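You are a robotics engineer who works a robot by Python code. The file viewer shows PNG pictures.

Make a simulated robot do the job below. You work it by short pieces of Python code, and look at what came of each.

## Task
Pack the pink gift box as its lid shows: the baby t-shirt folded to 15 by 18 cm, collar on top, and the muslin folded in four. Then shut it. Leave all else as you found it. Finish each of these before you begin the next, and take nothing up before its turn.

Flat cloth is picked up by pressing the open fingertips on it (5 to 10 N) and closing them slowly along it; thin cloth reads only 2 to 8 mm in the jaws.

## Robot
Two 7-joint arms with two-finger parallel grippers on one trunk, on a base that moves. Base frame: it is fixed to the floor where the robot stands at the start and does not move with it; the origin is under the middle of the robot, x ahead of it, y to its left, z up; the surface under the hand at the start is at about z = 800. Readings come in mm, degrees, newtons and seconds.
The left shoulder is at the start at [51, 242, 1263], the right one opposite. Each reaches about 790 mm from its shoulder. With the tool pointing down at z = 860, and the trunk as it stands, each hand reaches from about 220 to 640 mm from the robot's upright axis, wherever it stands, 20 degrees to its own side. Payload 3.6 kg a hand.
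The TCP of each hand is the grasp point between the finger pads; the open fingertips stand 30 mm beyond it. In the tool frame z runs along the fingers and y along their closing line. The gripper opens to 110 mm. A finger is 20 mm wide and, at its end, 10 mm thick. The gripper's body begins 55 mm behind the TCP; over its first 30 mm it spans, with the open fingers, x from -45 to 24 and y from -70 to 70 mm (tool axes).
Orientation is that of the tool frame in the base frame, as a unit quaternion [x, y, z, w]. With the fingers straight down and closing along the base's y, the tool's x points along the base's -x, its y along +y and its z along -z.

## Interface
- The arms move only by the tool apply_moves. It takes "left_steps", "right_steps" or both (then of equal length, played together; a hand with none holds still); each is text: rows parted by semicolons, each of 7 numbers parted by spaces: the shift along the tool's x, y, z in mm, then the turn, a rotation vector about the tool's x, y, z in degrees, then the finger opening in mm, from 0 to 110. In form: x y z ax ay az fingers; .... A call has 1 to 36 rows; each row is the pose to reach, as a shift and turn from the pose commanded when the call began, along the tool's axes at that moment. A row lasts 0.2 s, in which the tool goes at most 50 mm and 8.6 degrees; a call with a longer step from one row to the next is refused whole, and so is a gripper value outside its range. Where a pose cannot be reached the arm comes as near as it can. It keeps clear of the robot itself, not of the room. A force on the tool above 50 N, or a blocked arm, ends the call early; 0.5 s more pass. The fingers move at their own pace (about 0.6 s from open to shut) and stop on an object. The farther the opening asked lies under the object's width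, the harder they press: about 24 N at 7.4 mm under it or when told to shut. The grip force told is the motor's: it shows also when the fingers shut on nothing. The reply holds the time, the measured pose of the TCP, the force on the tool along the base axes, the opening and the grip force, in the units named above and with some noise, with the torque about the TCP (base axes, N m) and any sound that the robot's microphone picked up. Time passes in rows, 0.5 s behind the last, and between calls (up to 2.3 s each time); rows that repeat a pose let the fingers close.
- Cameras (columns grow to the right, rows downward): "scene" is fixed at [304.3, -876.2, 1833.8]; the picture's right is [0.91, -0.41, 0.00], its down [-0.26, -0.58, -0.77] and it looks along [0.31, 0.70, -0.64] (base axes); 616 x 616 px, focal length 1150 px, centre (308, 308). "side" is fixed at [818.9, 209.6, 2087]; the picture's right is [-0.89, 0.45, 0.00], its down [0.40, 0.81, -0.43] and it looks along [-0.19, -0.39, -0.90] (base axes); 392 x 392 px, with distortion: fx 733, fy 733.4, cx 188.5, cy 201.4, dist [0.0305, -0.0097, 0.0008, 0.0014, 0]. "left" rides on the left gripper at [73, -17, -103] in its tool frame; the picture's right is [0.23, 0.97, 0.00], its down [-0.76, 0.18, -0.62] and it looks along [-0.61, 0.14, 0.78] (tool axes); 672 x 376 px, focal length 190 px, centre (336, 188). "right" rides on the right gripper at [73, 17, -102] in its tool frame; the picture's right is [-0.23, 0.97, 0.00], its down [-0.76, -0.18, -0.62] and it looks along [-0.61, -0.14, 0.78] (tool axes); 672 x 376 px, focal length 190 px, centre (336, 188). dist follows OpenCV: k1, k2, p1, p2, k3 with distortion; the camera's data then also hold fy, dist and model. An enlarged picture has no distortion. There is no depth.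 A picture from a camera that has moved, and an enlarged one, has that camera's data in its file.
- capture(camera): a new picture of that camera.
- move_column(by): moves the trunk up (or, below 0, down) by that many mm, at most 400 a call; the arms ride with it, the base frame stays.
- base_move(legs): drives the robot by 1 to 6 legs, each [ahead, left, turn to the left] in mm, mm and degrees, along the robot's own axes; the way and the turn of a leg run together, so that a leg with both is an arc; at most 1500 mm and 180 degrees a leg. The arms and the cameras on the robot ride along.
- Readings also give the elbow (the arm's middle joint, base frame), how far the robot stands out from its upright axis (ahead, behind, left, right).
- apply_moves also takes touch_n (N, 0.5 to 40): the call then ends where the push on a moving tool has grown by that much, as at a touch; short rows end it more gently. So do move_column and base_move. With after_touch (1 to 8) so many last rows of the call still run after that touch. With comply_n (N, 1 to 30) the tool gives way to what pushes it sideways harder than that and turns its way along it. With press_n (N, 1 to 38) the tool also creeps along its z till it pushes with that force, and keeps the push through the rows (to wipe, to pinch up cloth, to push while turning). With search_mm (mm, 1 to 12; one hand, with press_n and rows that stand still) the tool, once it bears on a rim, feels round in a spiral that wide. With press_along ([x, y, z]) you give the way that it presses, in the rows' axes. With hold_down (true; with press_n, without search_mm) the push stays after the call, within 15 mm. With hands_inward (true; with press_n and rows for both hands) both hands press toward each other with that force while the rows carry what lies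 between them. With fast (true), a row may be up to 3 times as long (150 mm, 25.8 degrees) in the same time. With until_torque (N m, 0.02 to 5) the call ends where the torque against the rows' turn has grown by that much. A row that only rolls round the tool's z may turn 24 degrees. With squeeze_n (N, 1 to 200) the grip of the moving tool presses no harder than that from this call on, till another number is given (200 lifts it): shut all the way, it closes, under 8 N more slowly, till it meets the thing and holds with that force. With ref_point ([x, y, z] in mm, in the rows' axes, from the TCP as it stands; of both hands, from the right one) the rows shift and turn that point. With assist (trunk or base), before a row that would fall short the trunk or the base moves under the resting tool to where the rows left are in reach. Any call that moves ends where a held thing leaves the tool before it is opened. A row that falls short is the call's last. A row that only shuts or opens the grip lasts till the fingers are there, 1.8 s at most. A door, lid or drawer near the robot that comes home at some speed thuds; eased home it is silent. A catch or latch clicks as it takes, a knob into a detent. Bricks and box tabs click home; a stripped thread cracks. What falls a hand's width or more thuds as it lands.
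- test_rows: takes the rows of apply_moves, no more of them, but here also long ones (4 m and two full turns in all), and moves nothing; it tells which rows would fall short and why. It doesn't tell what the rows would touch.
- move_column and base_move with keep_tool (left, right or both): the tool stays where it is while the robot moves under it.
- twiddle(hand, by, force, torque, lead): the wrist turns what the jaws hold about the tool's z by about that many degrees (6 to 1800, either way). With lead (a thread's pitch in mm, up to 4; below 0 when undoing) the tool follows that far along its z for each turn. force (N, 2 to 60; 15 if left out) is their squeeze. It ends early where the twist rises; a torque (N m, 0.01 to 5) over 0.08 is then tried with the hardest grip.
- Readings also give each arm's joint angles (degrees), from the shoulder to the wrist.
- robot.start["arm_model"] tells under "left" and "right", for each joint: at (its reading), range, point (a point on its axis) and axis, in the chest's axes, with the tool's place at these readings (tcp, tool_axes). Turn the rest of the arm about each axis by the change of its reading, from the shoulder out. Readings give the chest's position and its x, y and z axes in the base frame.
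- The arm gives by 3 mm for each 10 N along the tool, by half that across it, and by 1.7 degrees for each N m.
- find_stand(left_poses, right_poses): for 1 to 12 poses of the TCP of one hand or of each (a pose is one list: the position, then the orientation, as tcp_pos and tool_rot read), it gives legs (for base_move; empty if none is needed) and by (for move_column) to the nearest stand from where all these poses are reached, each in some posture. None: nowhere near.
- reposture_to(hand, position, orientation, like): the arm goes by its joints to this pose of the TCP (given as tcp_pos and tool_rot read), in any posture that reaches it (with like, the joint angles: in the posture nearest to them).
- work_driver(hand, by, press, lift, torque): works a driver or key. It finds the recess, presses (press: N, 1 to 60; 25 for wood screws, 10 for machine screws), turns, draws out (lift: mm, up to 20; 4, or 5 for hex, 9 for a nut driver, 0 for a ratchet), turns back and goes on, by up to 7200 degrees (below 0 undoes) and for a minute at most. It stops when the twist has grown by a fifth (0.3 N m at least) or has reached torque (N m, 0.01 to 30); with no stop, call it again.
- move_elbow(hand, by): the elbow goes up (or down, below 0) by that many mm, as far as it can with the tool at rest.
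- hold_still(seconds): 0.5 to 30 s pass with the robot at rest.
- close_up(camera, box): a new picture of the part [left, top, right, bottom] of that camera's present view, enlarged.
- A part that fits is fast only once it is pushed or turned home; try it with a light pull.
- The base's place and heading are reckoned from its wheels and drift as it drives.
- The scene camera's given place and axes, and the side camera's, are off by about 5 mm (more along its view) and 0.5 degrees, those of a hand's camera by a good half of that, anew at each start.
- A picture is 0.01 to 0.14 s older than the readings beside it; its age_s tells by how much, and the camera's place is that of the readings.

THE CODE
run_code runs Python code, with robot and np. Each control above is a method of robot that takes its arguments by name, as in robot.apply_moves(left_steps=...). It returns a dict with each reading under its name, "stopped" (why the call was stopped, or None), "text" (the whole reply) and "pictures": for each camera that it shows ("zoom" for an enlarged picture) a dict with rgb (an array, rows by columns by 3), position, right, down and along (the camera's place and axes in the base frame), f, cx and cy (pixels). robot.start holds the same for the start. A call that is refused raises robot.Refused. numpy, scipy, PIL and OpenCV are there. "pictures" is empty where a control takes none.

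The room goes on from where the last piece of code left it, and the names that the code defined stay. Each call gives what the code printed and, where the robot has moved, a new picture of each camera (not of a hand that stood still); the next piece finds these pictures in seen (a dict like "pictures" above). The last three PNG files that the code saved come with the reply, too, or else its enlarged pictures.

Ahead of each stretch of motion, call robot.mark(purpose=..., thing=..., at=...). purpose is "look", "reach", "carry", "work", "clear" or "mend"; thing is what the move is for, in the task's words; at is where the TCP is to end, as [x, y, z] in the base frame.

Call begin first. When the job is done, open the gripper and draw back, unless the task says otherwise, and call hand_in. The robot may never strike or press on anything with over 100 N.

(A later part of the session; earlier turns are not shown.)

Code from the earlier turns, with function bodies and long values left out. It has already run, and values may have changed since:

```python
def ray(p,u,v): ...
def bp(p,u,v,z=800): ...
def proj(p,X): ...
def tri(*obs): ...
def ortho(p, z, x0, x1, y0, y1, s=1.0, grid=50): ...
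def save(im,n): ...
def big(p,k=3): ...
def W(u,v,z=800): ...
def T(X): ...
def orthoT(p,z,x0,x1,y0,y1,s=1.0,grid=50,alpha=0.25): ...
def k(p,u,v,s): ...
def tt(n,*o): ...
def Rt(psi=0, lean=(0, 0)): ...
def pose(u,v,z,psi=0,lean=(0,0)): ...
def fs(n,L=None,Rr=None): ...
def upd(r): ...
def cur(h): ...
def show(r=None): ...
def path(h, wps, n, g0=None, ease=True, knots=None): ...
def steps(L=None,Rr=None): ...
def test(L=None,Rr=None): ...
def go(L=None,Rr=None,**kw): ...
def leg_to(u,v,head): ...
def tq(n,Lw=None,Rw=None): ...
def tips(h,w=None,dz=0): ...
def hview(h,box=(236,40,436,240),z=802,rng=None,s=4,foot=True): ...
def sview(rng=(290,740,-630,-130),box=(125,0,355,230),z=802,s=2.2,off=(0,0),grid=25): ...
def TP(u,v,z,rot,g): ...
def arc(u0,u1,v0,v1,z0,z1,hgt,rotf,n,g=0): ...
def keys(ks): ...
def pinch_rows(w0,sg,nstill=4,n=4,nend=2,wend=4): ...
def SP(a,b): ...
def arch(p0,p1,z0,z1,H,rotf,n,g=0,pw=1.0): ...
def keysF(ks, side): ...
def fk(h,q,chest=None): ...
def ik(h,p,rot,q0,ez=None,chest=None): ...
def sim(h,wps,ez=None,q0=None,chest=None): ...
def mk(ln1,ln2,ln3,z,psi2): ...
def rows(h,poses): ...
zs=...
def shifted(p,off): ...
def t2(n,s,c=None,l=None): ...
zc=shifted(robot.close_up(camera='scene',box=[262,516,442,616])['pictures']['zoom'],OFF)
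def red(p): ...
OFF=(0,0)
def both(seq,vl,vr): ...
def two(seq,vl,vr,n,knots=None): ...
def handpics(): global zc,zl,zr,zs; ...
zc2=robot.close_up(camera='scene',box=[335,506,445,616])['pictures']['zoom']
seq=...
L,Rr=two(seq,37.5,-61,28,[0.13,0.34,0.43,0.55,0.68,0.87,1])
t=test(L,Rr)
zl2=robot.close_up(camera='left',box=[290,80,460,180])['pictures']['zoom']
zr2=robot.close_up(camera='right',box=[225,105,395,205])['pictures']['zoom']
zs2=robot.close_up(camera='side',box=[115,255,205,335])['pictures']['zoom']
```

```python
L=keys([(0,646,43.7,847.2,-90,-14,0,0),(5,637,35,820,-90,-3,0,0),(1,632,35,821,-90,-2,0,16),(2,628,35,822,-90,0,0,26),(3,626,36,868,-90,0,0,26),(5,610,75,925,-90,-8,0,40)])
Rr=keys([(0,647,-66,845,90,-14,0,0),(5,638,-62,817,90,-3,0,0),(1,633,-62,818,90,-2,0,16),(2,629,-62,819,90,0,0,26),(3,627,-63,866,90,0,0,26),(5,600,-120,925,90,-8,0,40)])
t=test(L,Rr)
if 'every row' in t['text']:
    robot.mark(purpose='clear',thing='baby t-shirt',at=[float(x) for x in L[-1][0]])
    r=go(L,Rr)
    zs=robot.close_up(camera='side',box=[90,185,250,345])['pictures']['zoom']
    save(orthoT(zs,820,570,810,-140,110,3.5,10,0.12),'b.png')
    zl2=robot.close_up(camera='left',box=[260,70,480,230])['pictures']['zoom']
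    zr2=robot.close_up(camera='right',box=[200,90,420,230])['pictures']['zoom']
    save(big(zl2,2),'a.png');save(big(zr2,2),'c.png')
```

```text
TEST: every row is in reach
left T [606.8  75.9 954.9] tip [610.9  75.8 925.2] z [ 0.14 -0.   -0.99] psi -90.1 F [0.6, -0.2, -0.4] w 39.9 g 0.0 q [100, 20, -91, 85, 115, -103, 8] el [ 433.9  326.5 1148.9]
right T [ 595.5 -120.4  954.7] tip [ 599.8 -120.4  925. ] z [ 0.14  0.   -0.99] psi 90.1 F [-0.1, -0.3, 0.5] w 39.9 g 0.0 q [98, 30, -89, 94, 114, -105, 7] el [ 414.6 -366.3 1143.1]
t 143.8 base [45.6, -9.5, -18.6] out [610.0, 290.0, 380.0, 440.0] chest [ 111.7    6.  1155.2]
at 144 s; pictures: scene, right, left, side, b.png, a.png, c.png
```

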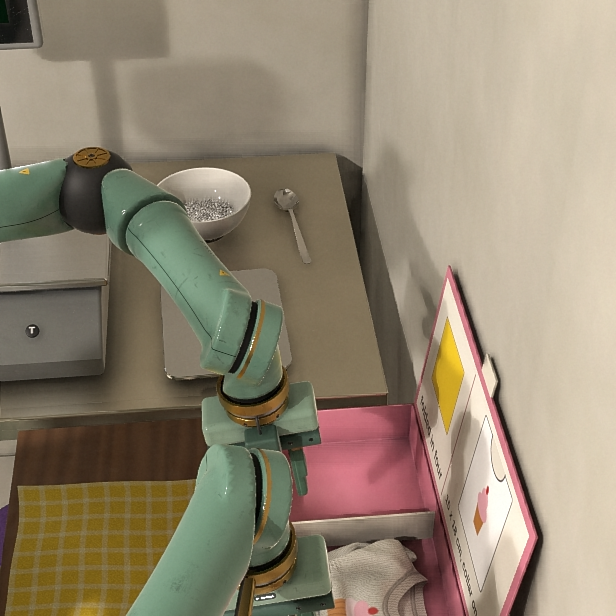

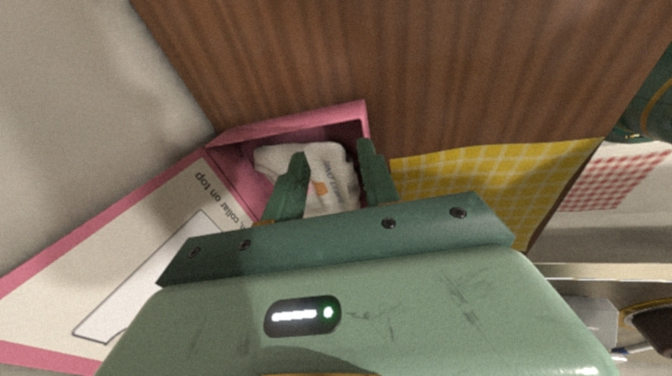

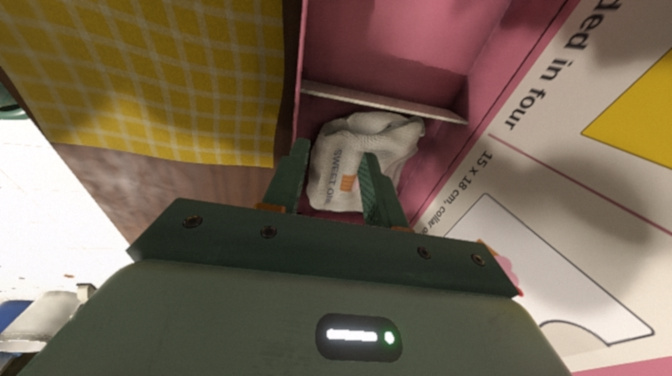

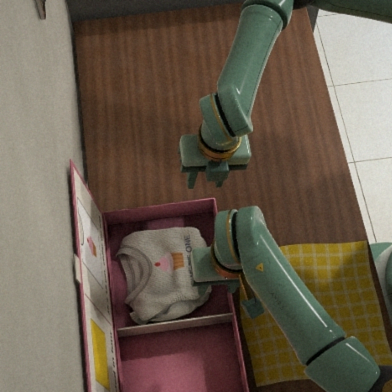

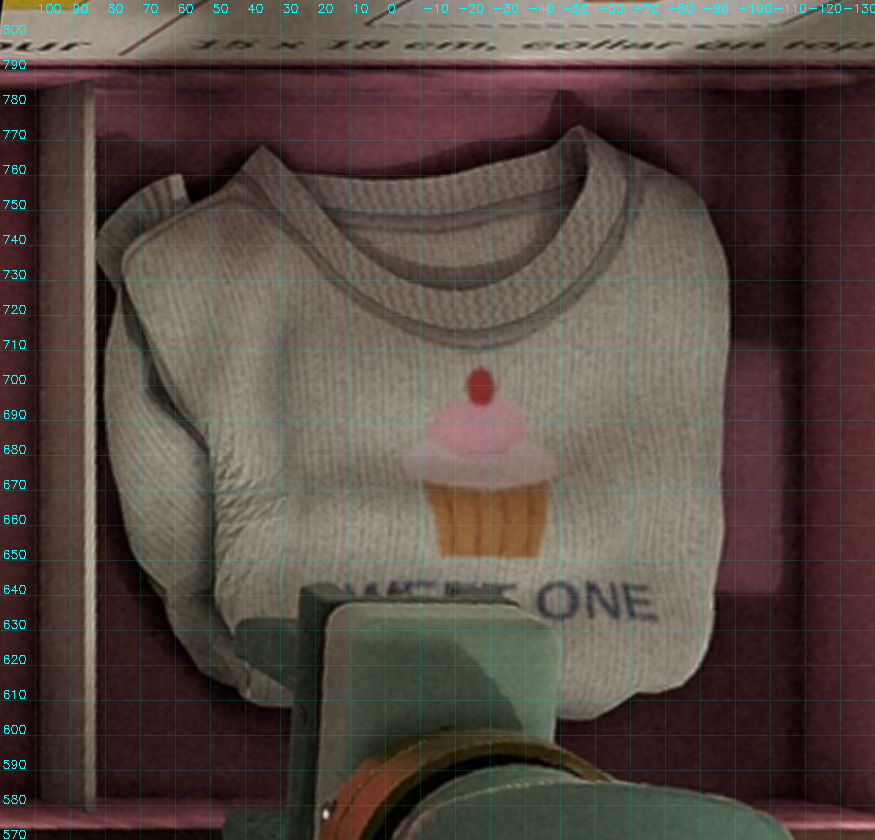

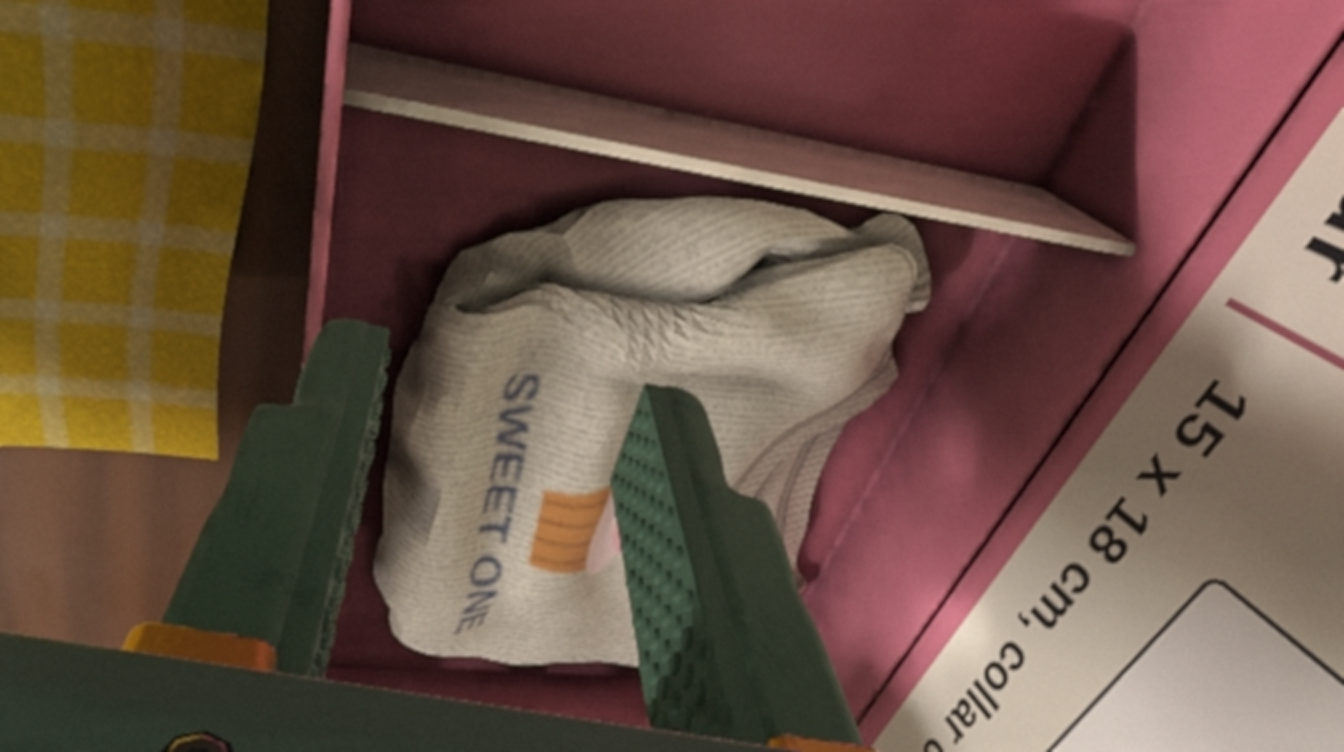

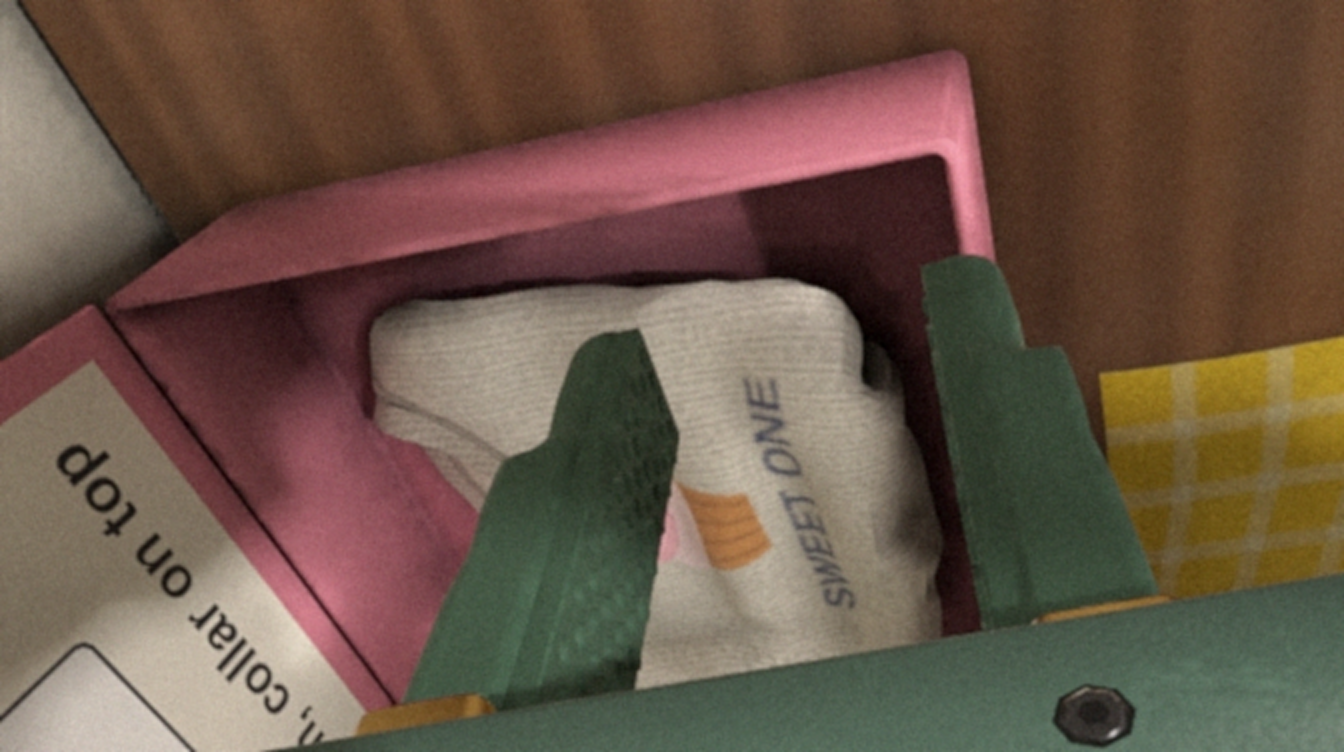

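```python
L=path('left',[TP(680,30,880,Rt(-90,(-8,0)),44),TP(700,12,848,Rt(-90,(-6,0)),44)],5)
L+=keys([(0,700,12,848,-90,-6,0,44),(3,700,12,821,-90,-4,0,44),(4,700,-8,821,-90,-4,0,44),(3,702,-6,858,-90,-6,0,44),(4,706,80,862,-90,-6,0,50)])
t=test(L)
if 'every row' in t['text']:
    robot.mark(purpose='mend',thing='baby t-shirt',at=[float(x) for x in L[-1][0]])
    r=go(L)
    save(hview('left',box=(186,20,516,240),z=815,rng=(600,790,-30,130),s=3.5),'a.png')
    zs=robot.close_up(camera='side',box=[90,185,250,345])['pictures']['zoom']
    save(orthoT(zs,820,570,810,-140,110,3.5,10,0.12),'b.png')
```

```text
TEST: left hand would fall short: row 7, 8, 9, 10, 11, 12, 13, 14, 15 (row 7: the arm is stretched; short by 9.0 mm and 1.0 degrees; another posture of the arm reaches the last pose; with assist the robot looks for a place from which the rows are in reach)
at 144 s; pictures: scene, side
```

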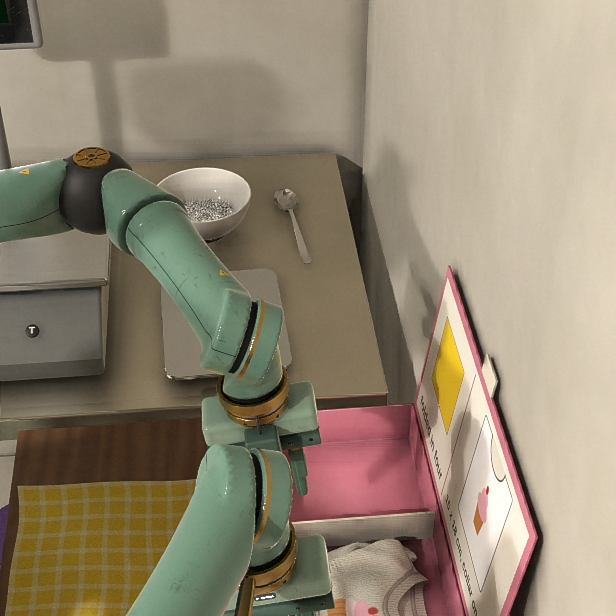

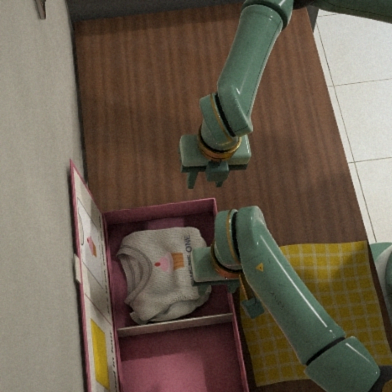

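```python
L=path('left',[TP(672,35,880,Rt(-90,(-8,5)),44),TP(692,12,850,Rt(-90,(-6,10)),44)],5)
L+=keys([(0,692,12,850,-90,-6,10,44),(3,692,12,823,-90,-5,12,44),(4,692,-8,823,-90,-5,12,44),(3,694,-6,860,-90,-7,10,44),(4,706,80,866,-90,-11,0,50)])
t=test(L)
tq('push',[L[-1],TP(706,80,814,Rt(-90,(-11,0)),50),TP(706,34,814,Rt(-90,(-11,6)),50)])
if 'every row' in t['text']:
    robot.mark(purpose='mend',thing='baby t-shirt',at=[float(x) for x in L[-1][0]])
    r=go(L)
    save(hview('left',box=(186,20,516,240),z=815,rng=(600,790,-30,130),s=3.5),'a.png')
    zs=robot.close_up(camera='side',box=[90,185,250,345])['pictures']['zoom']
    save(orthoT(zs,820,570,810,-140,110,3.5,10,0.12),'b.png')
```

```text
TEST: every row is in reach
push -> every row is in reach
left T [699.7  79.7 895.2] tip [705.4  79.6 865.8] z [ 0.19 -0.   -0.98] psi -89.9 F [-0.1, 0.1, -0.4] w 48.9 g 0.1 q [92, 8, -87, 54, 102, -94, -16] el [ 440.1  263.5 1106. ]
right T [ 595.7 -120.1  954.7] tip [ 599.9 -120.2  925. ] z [ 0.14 -0.   -0.99] psi 90.0 F [0.3, -0.2, 0.5] w 39.9 g 0.1 q [98, 30, -89, 94, 114, -105, 7] el [ 415.5 -366.1 1144. ]
t 148.0 base [45.6, -9.5, -18.6] out [700.0, 290.0, 320.0, 440.0] chest [ 111.7    5.9 1155. ]
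at 148 s; pictures: scene, left, side, a.png, b.png
```

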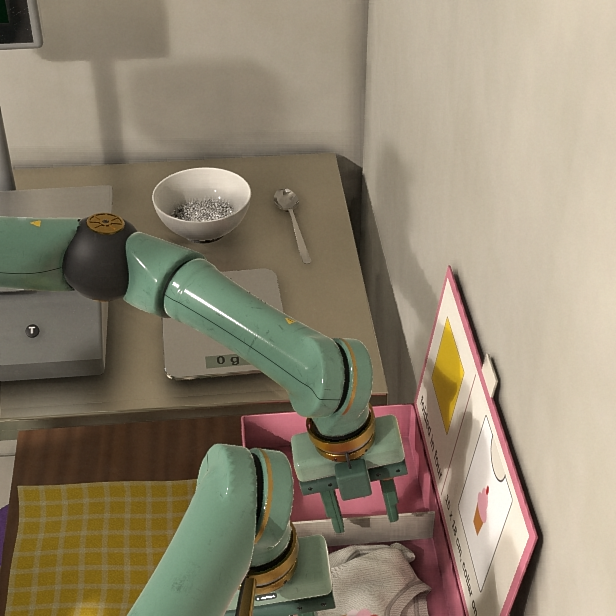

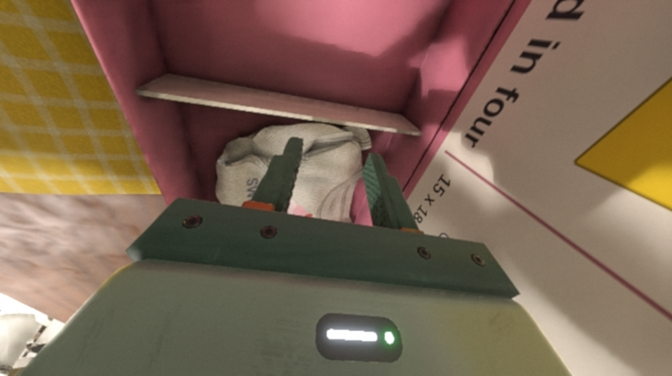

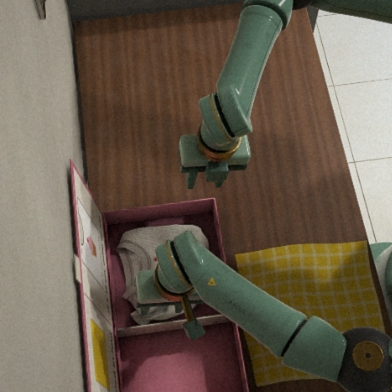

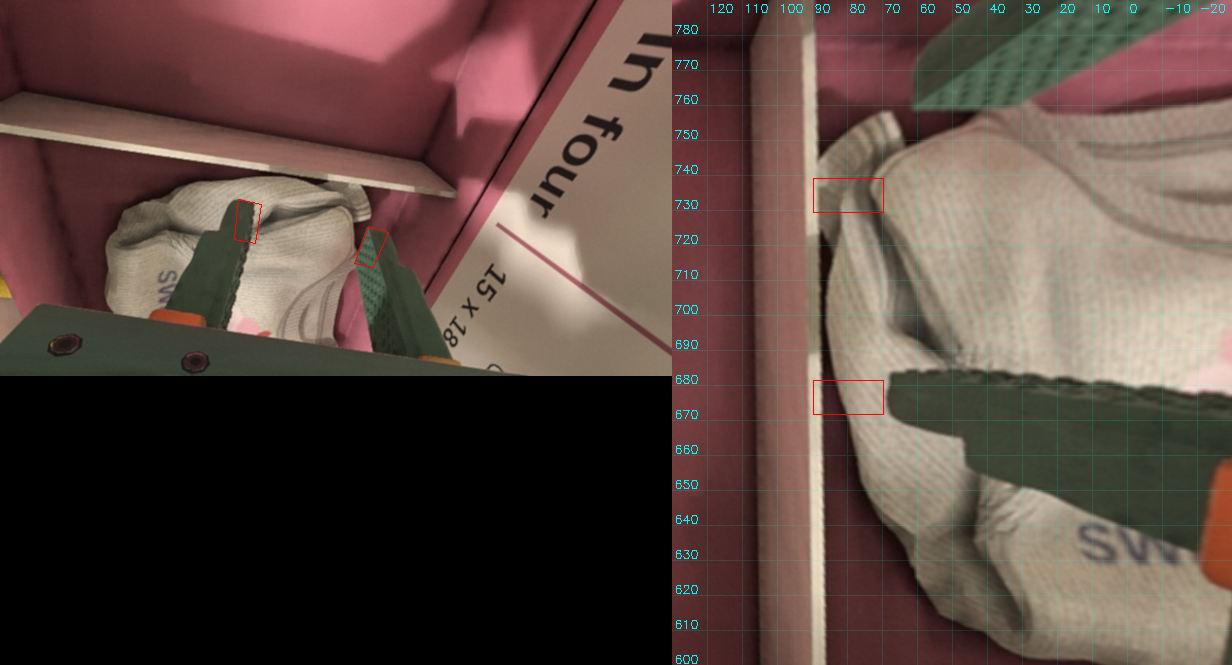

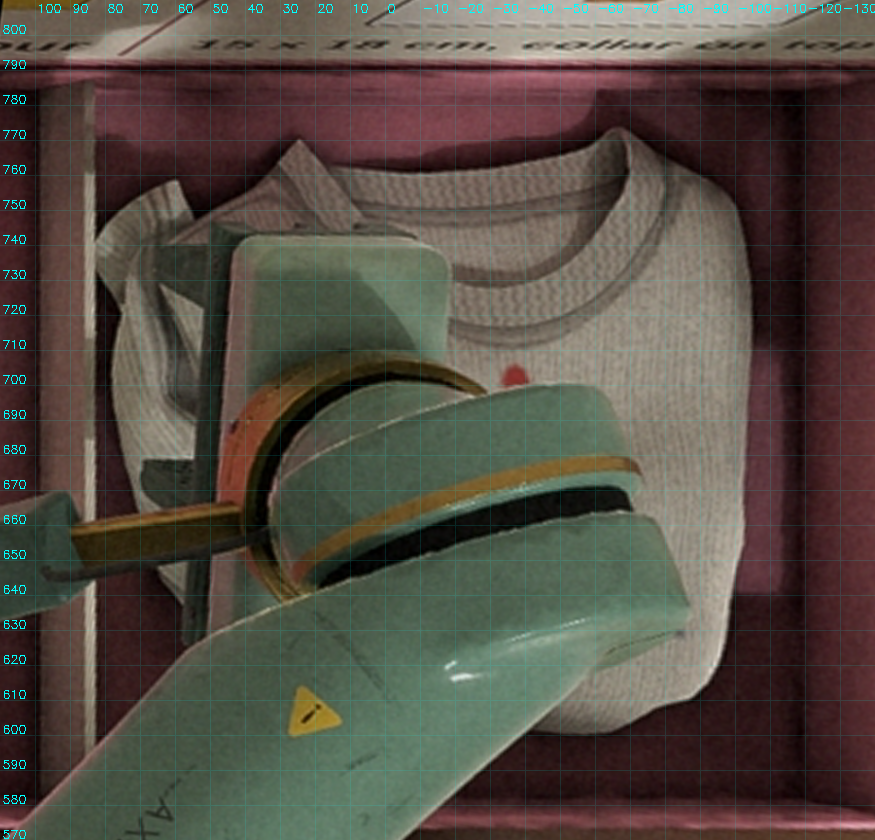

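```python
L=path('left',[TP(640,84,858,Rt(-90,(-6,0)),14),TP(622,84,835,Rt(-90,(-3,0)),8)],6)
L+=keys([(0,622,84,835,-90,-3,0,8),(2,624,84,810,-90,-3,0,8),(3,655,76,810,-90,-4,0,8),(3,685,66,810,-90,-5,3,8),(2,690,83,811,-90,-7,0,8),(3,706,83,813,-90,-8,0,52),(7,706,42,813,-90,-8,9,52)])
t=test(L)
if 'every row' in t['text']:
    robot.mark(purpose='mend',thing='baby t-shirt',at=[float(x) for x in L[-1][0]])
    r=go(L)
    save(hview('left',box=(156,0,516,240),z=815,rng=(590,790,-60,130),s=3.5),'a.png')
    zs=robot.close_up(camera='side',box=[90,185,250,345])['pictures']['zoom']
    save(orthoT(zs,820,570,810,-140,110,3.5,10,0.12),'b.png')
    zr2=robot.close_up(camera='right',box=[200,90,420,230])['pictures']['zoom'];save(big(zr2,2),'c.png')
```

```text
TEST: every row is in reach
left T [701.8  47.4 841.7] tip [705.9  42.9 812.3] z [ 0.13 -0.15 -0.98] psi -90.3 F [0.4, 0.3, 0.0] w 52.5 g 0.1 q [84, 2, -81, 40, 101, -85, -28] el [ 432.9  228.1 1071.1]
right T [ 595.7 -120.2  954.6] tip [ 599.9 -120.3  924.9] z [ 0.14 -0.   -0.99] psi 90.0 F [0.2, -0.2, 0.6] w 39.9 g 0.1 q [98, 30, -89, 94, 114, -105, 7] el [ 415.5 -366.1 1144. ]
t 154.4 base [45.6, -9.5, -18.6] out [700.0, 290.0, 300.0, 440.0] chest [ 111.8    5.9 1155. ]
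at 154 s; pictures: scene, left, side, a.png, b.png, c.png
```

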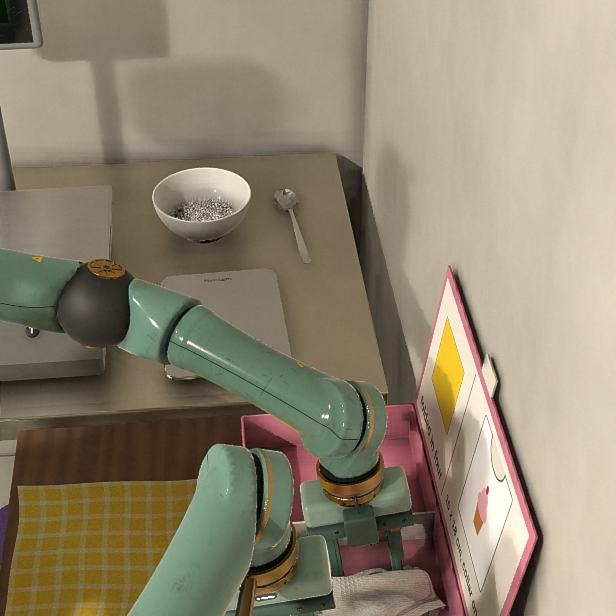

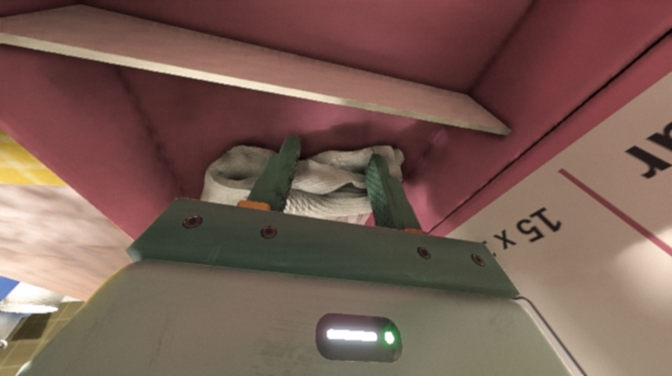

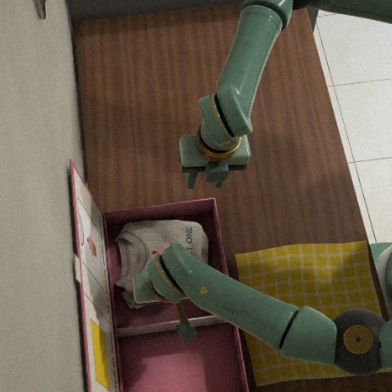

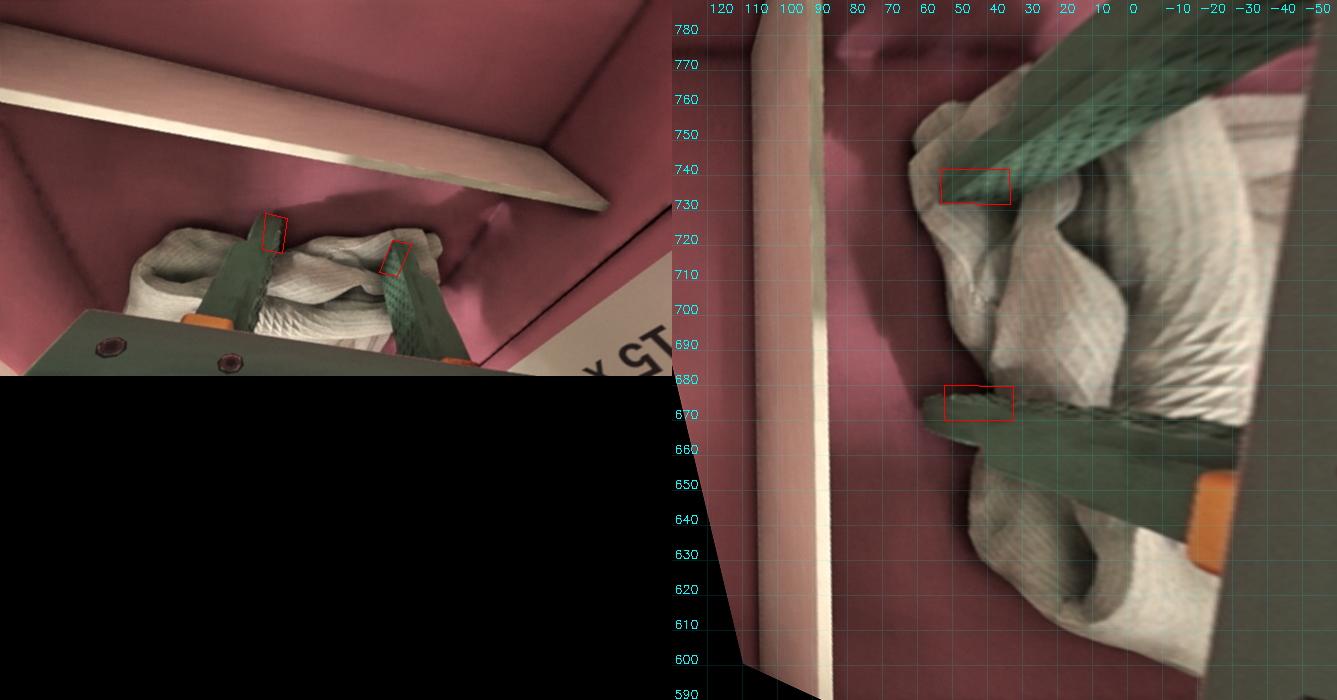

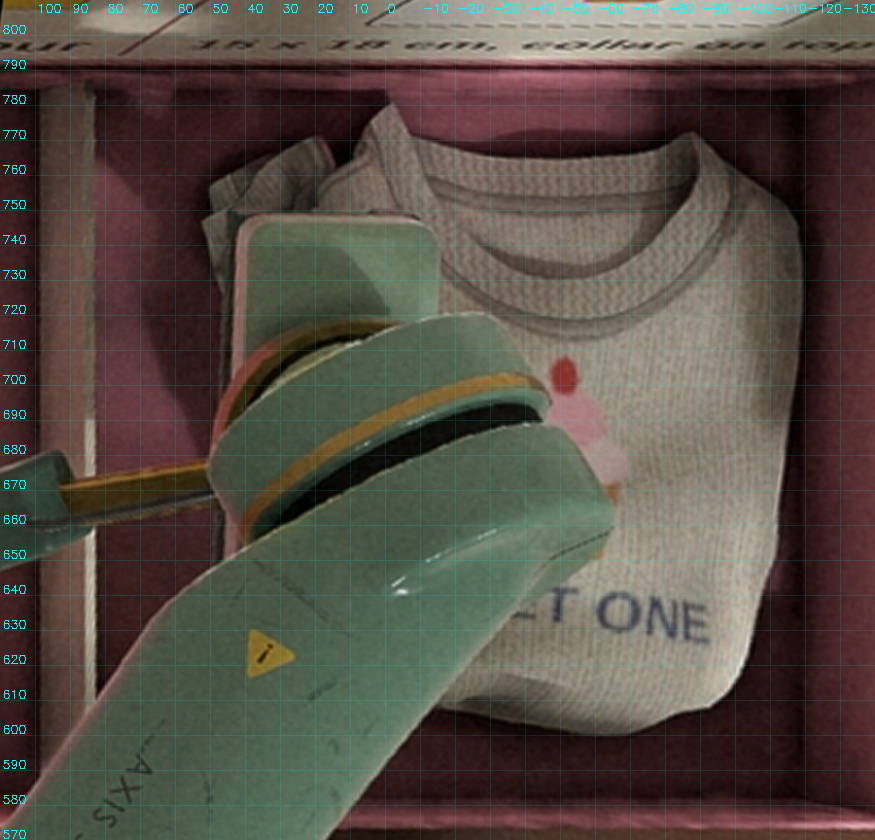

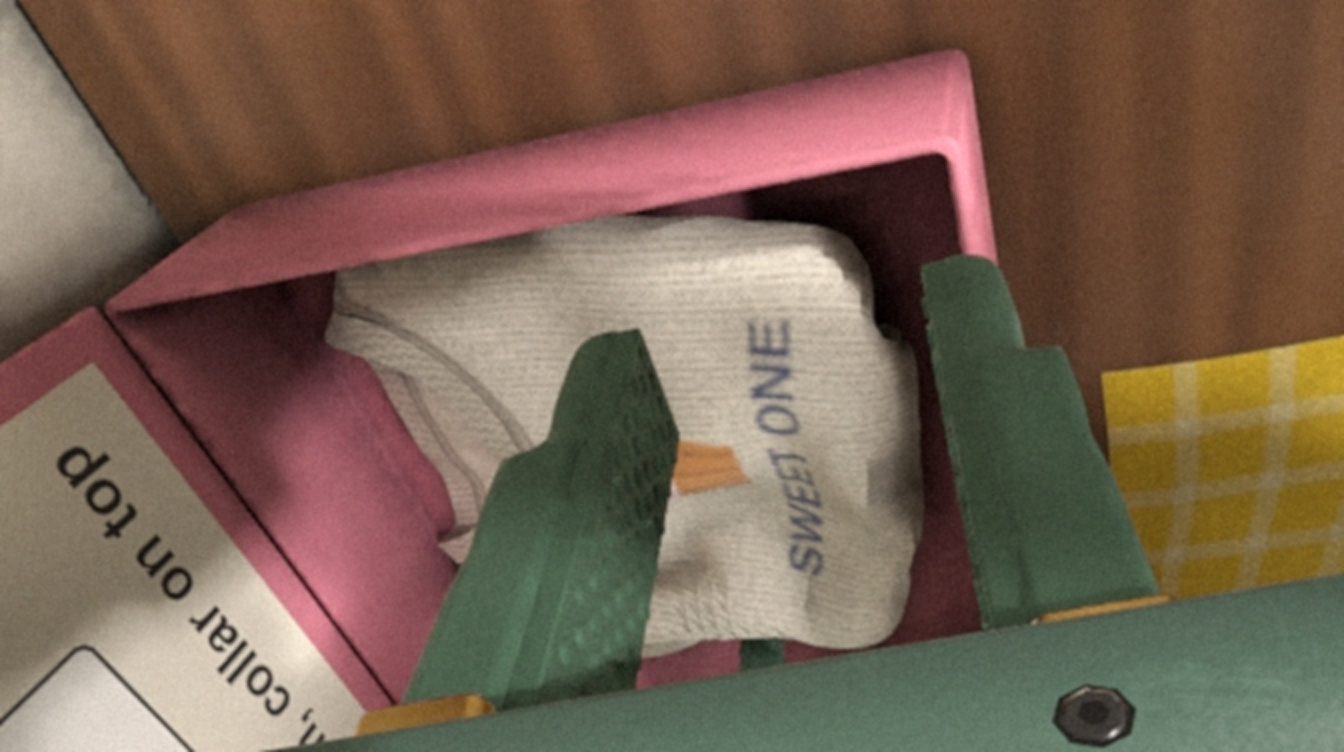

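```python
L=keys([(0,706,42.9,812.3,-90,-8,9,52),(2,706,74,818,-90,-8,4,52),(2,700,78,868,-90,-9,2,52),(5,590,110,930,-90,-10,0,40)])
t=test(L)
def look():
    global zs,zl2,zr2,zc
    zs=shifted(robot.close_up(camera='side',box=[95,195,235,335])['pictures']['zoom'],OFF)
    save(orthoT(zs,822,570,810,-140,110,3.5,10,0.12),'b.png')
    zc=shifted(robot.close_up(camera='scene',box=[262,516,442,616])['pictures']['zoom'],OFF)
if 'every row' in t['text']:
    robot.mark(purpose='clear',thing='baby t-shirt',at=[float(x) for x in L[-1][0]])
    r=go(L);look()
    zl2=robot.close_up(camera='left',box=[280,90,460,230])['pictures']['zoom'];save(big(zl2,2),'a.png')
    zs2=robot.close_up(camera='side',box=[110,210,220,320])['pictures']['zoom'];save(big(zs2,3),'c.png')
```

```text
TEST: every row is in reach
left T [585.2 111.6 959.4] tip [590.6 111.5 929.9] z [ 0.18 -0.   -0.98] psi -90.1 F [0.4, -0.1, -0.4] w 40.5 g 0.1 q [100, 28, -91, 97, 112, -103, 11] el [ 419.2  370.1 1152.8]
right T [ 595.8 -120.3  954.5] tip [ 600.  -120.3  924.8] z [ 0.14 -0.   -0.99] psi 90.0 F [-0.1, 0.2, 0.2] w 39.9 g 0.1 q [98, 30, -89, 94, 114, -105, 7] el [ 415.5 -366.1 1144. ]
t 156.7 base [45.6, -9.5, -18.6] out [600.0, 290.0, 420.0, 440.0] chest [ 111.7    5.7 1155.3]
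at 157 s; pictures: scene, left, side, b.png, a.png, c.png
```

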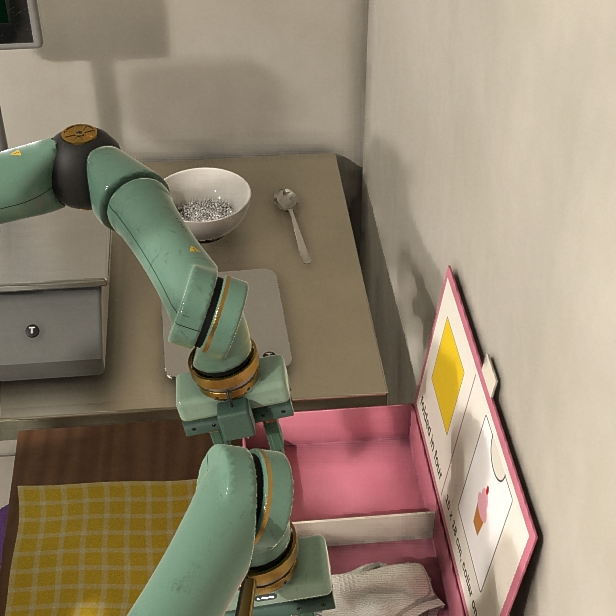

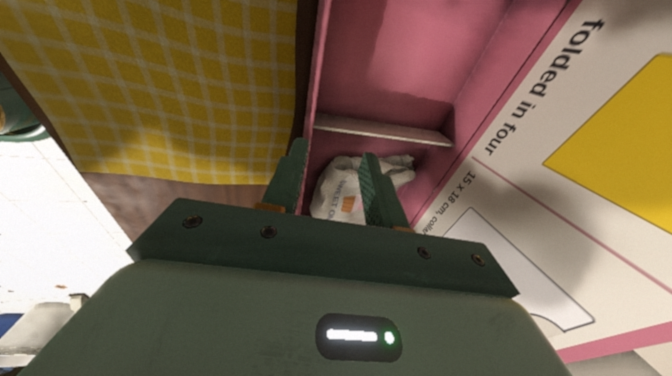

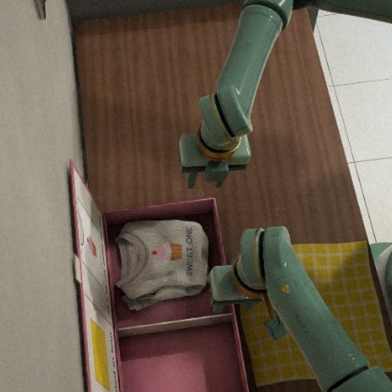

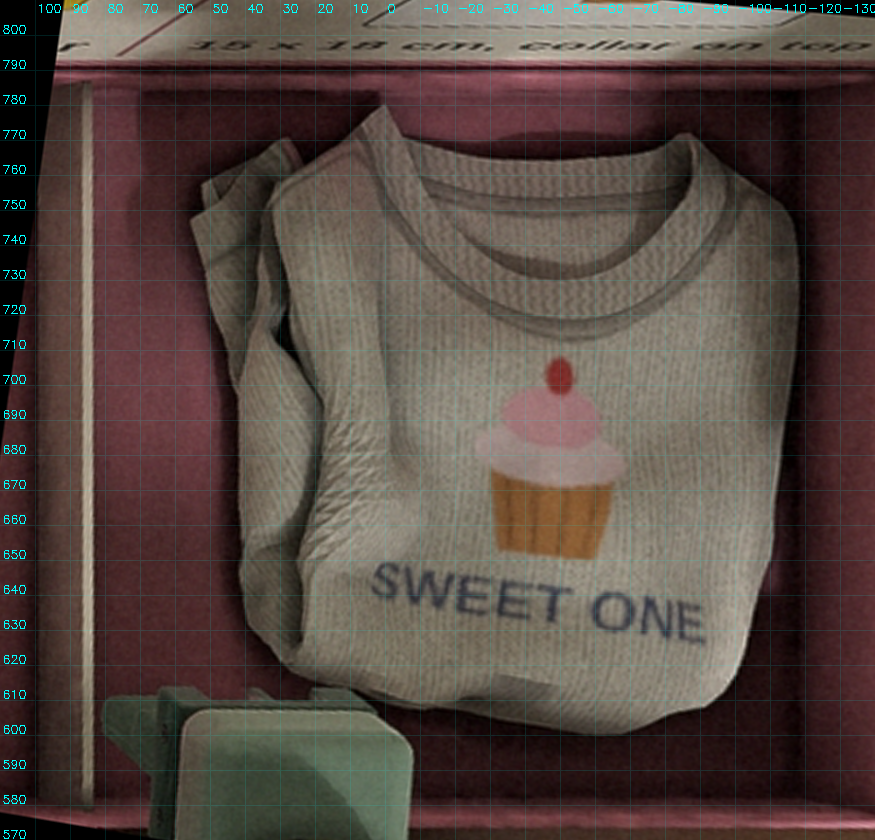

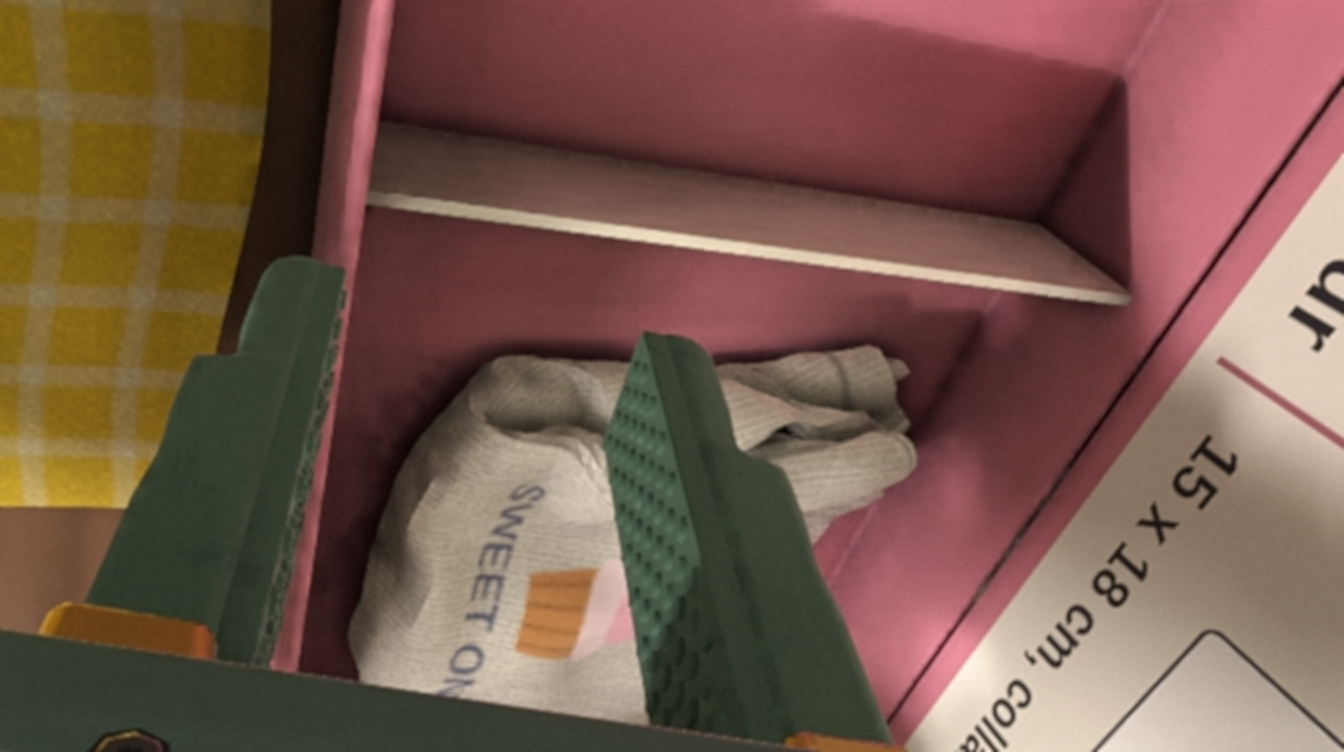

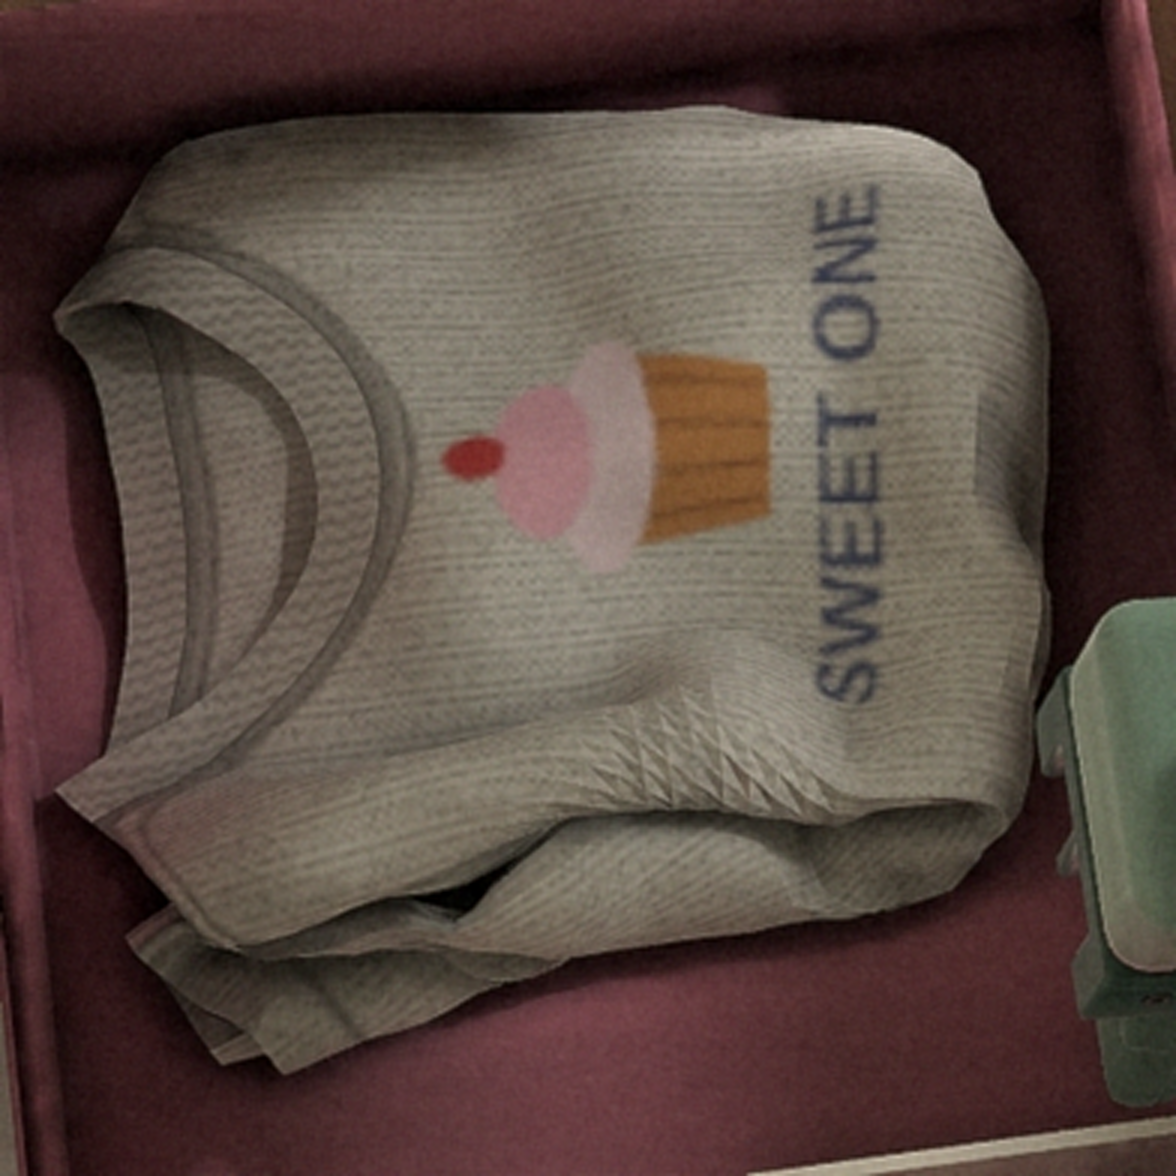

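```python
save(big(zc,2),'a.png')
zr2=robot.close_up(camera='right',box=[235,110,375,210])['pictures']['zoom'];save(big(zr2,2),'b.png')
zl2=robot.close_up(camera='left',box=[305,140,425,225])['pictures']['zoom'];save(big(zl2,2),'c.png')
```

```text
at 157 s; pictures: a.png, b.png, c.png
```

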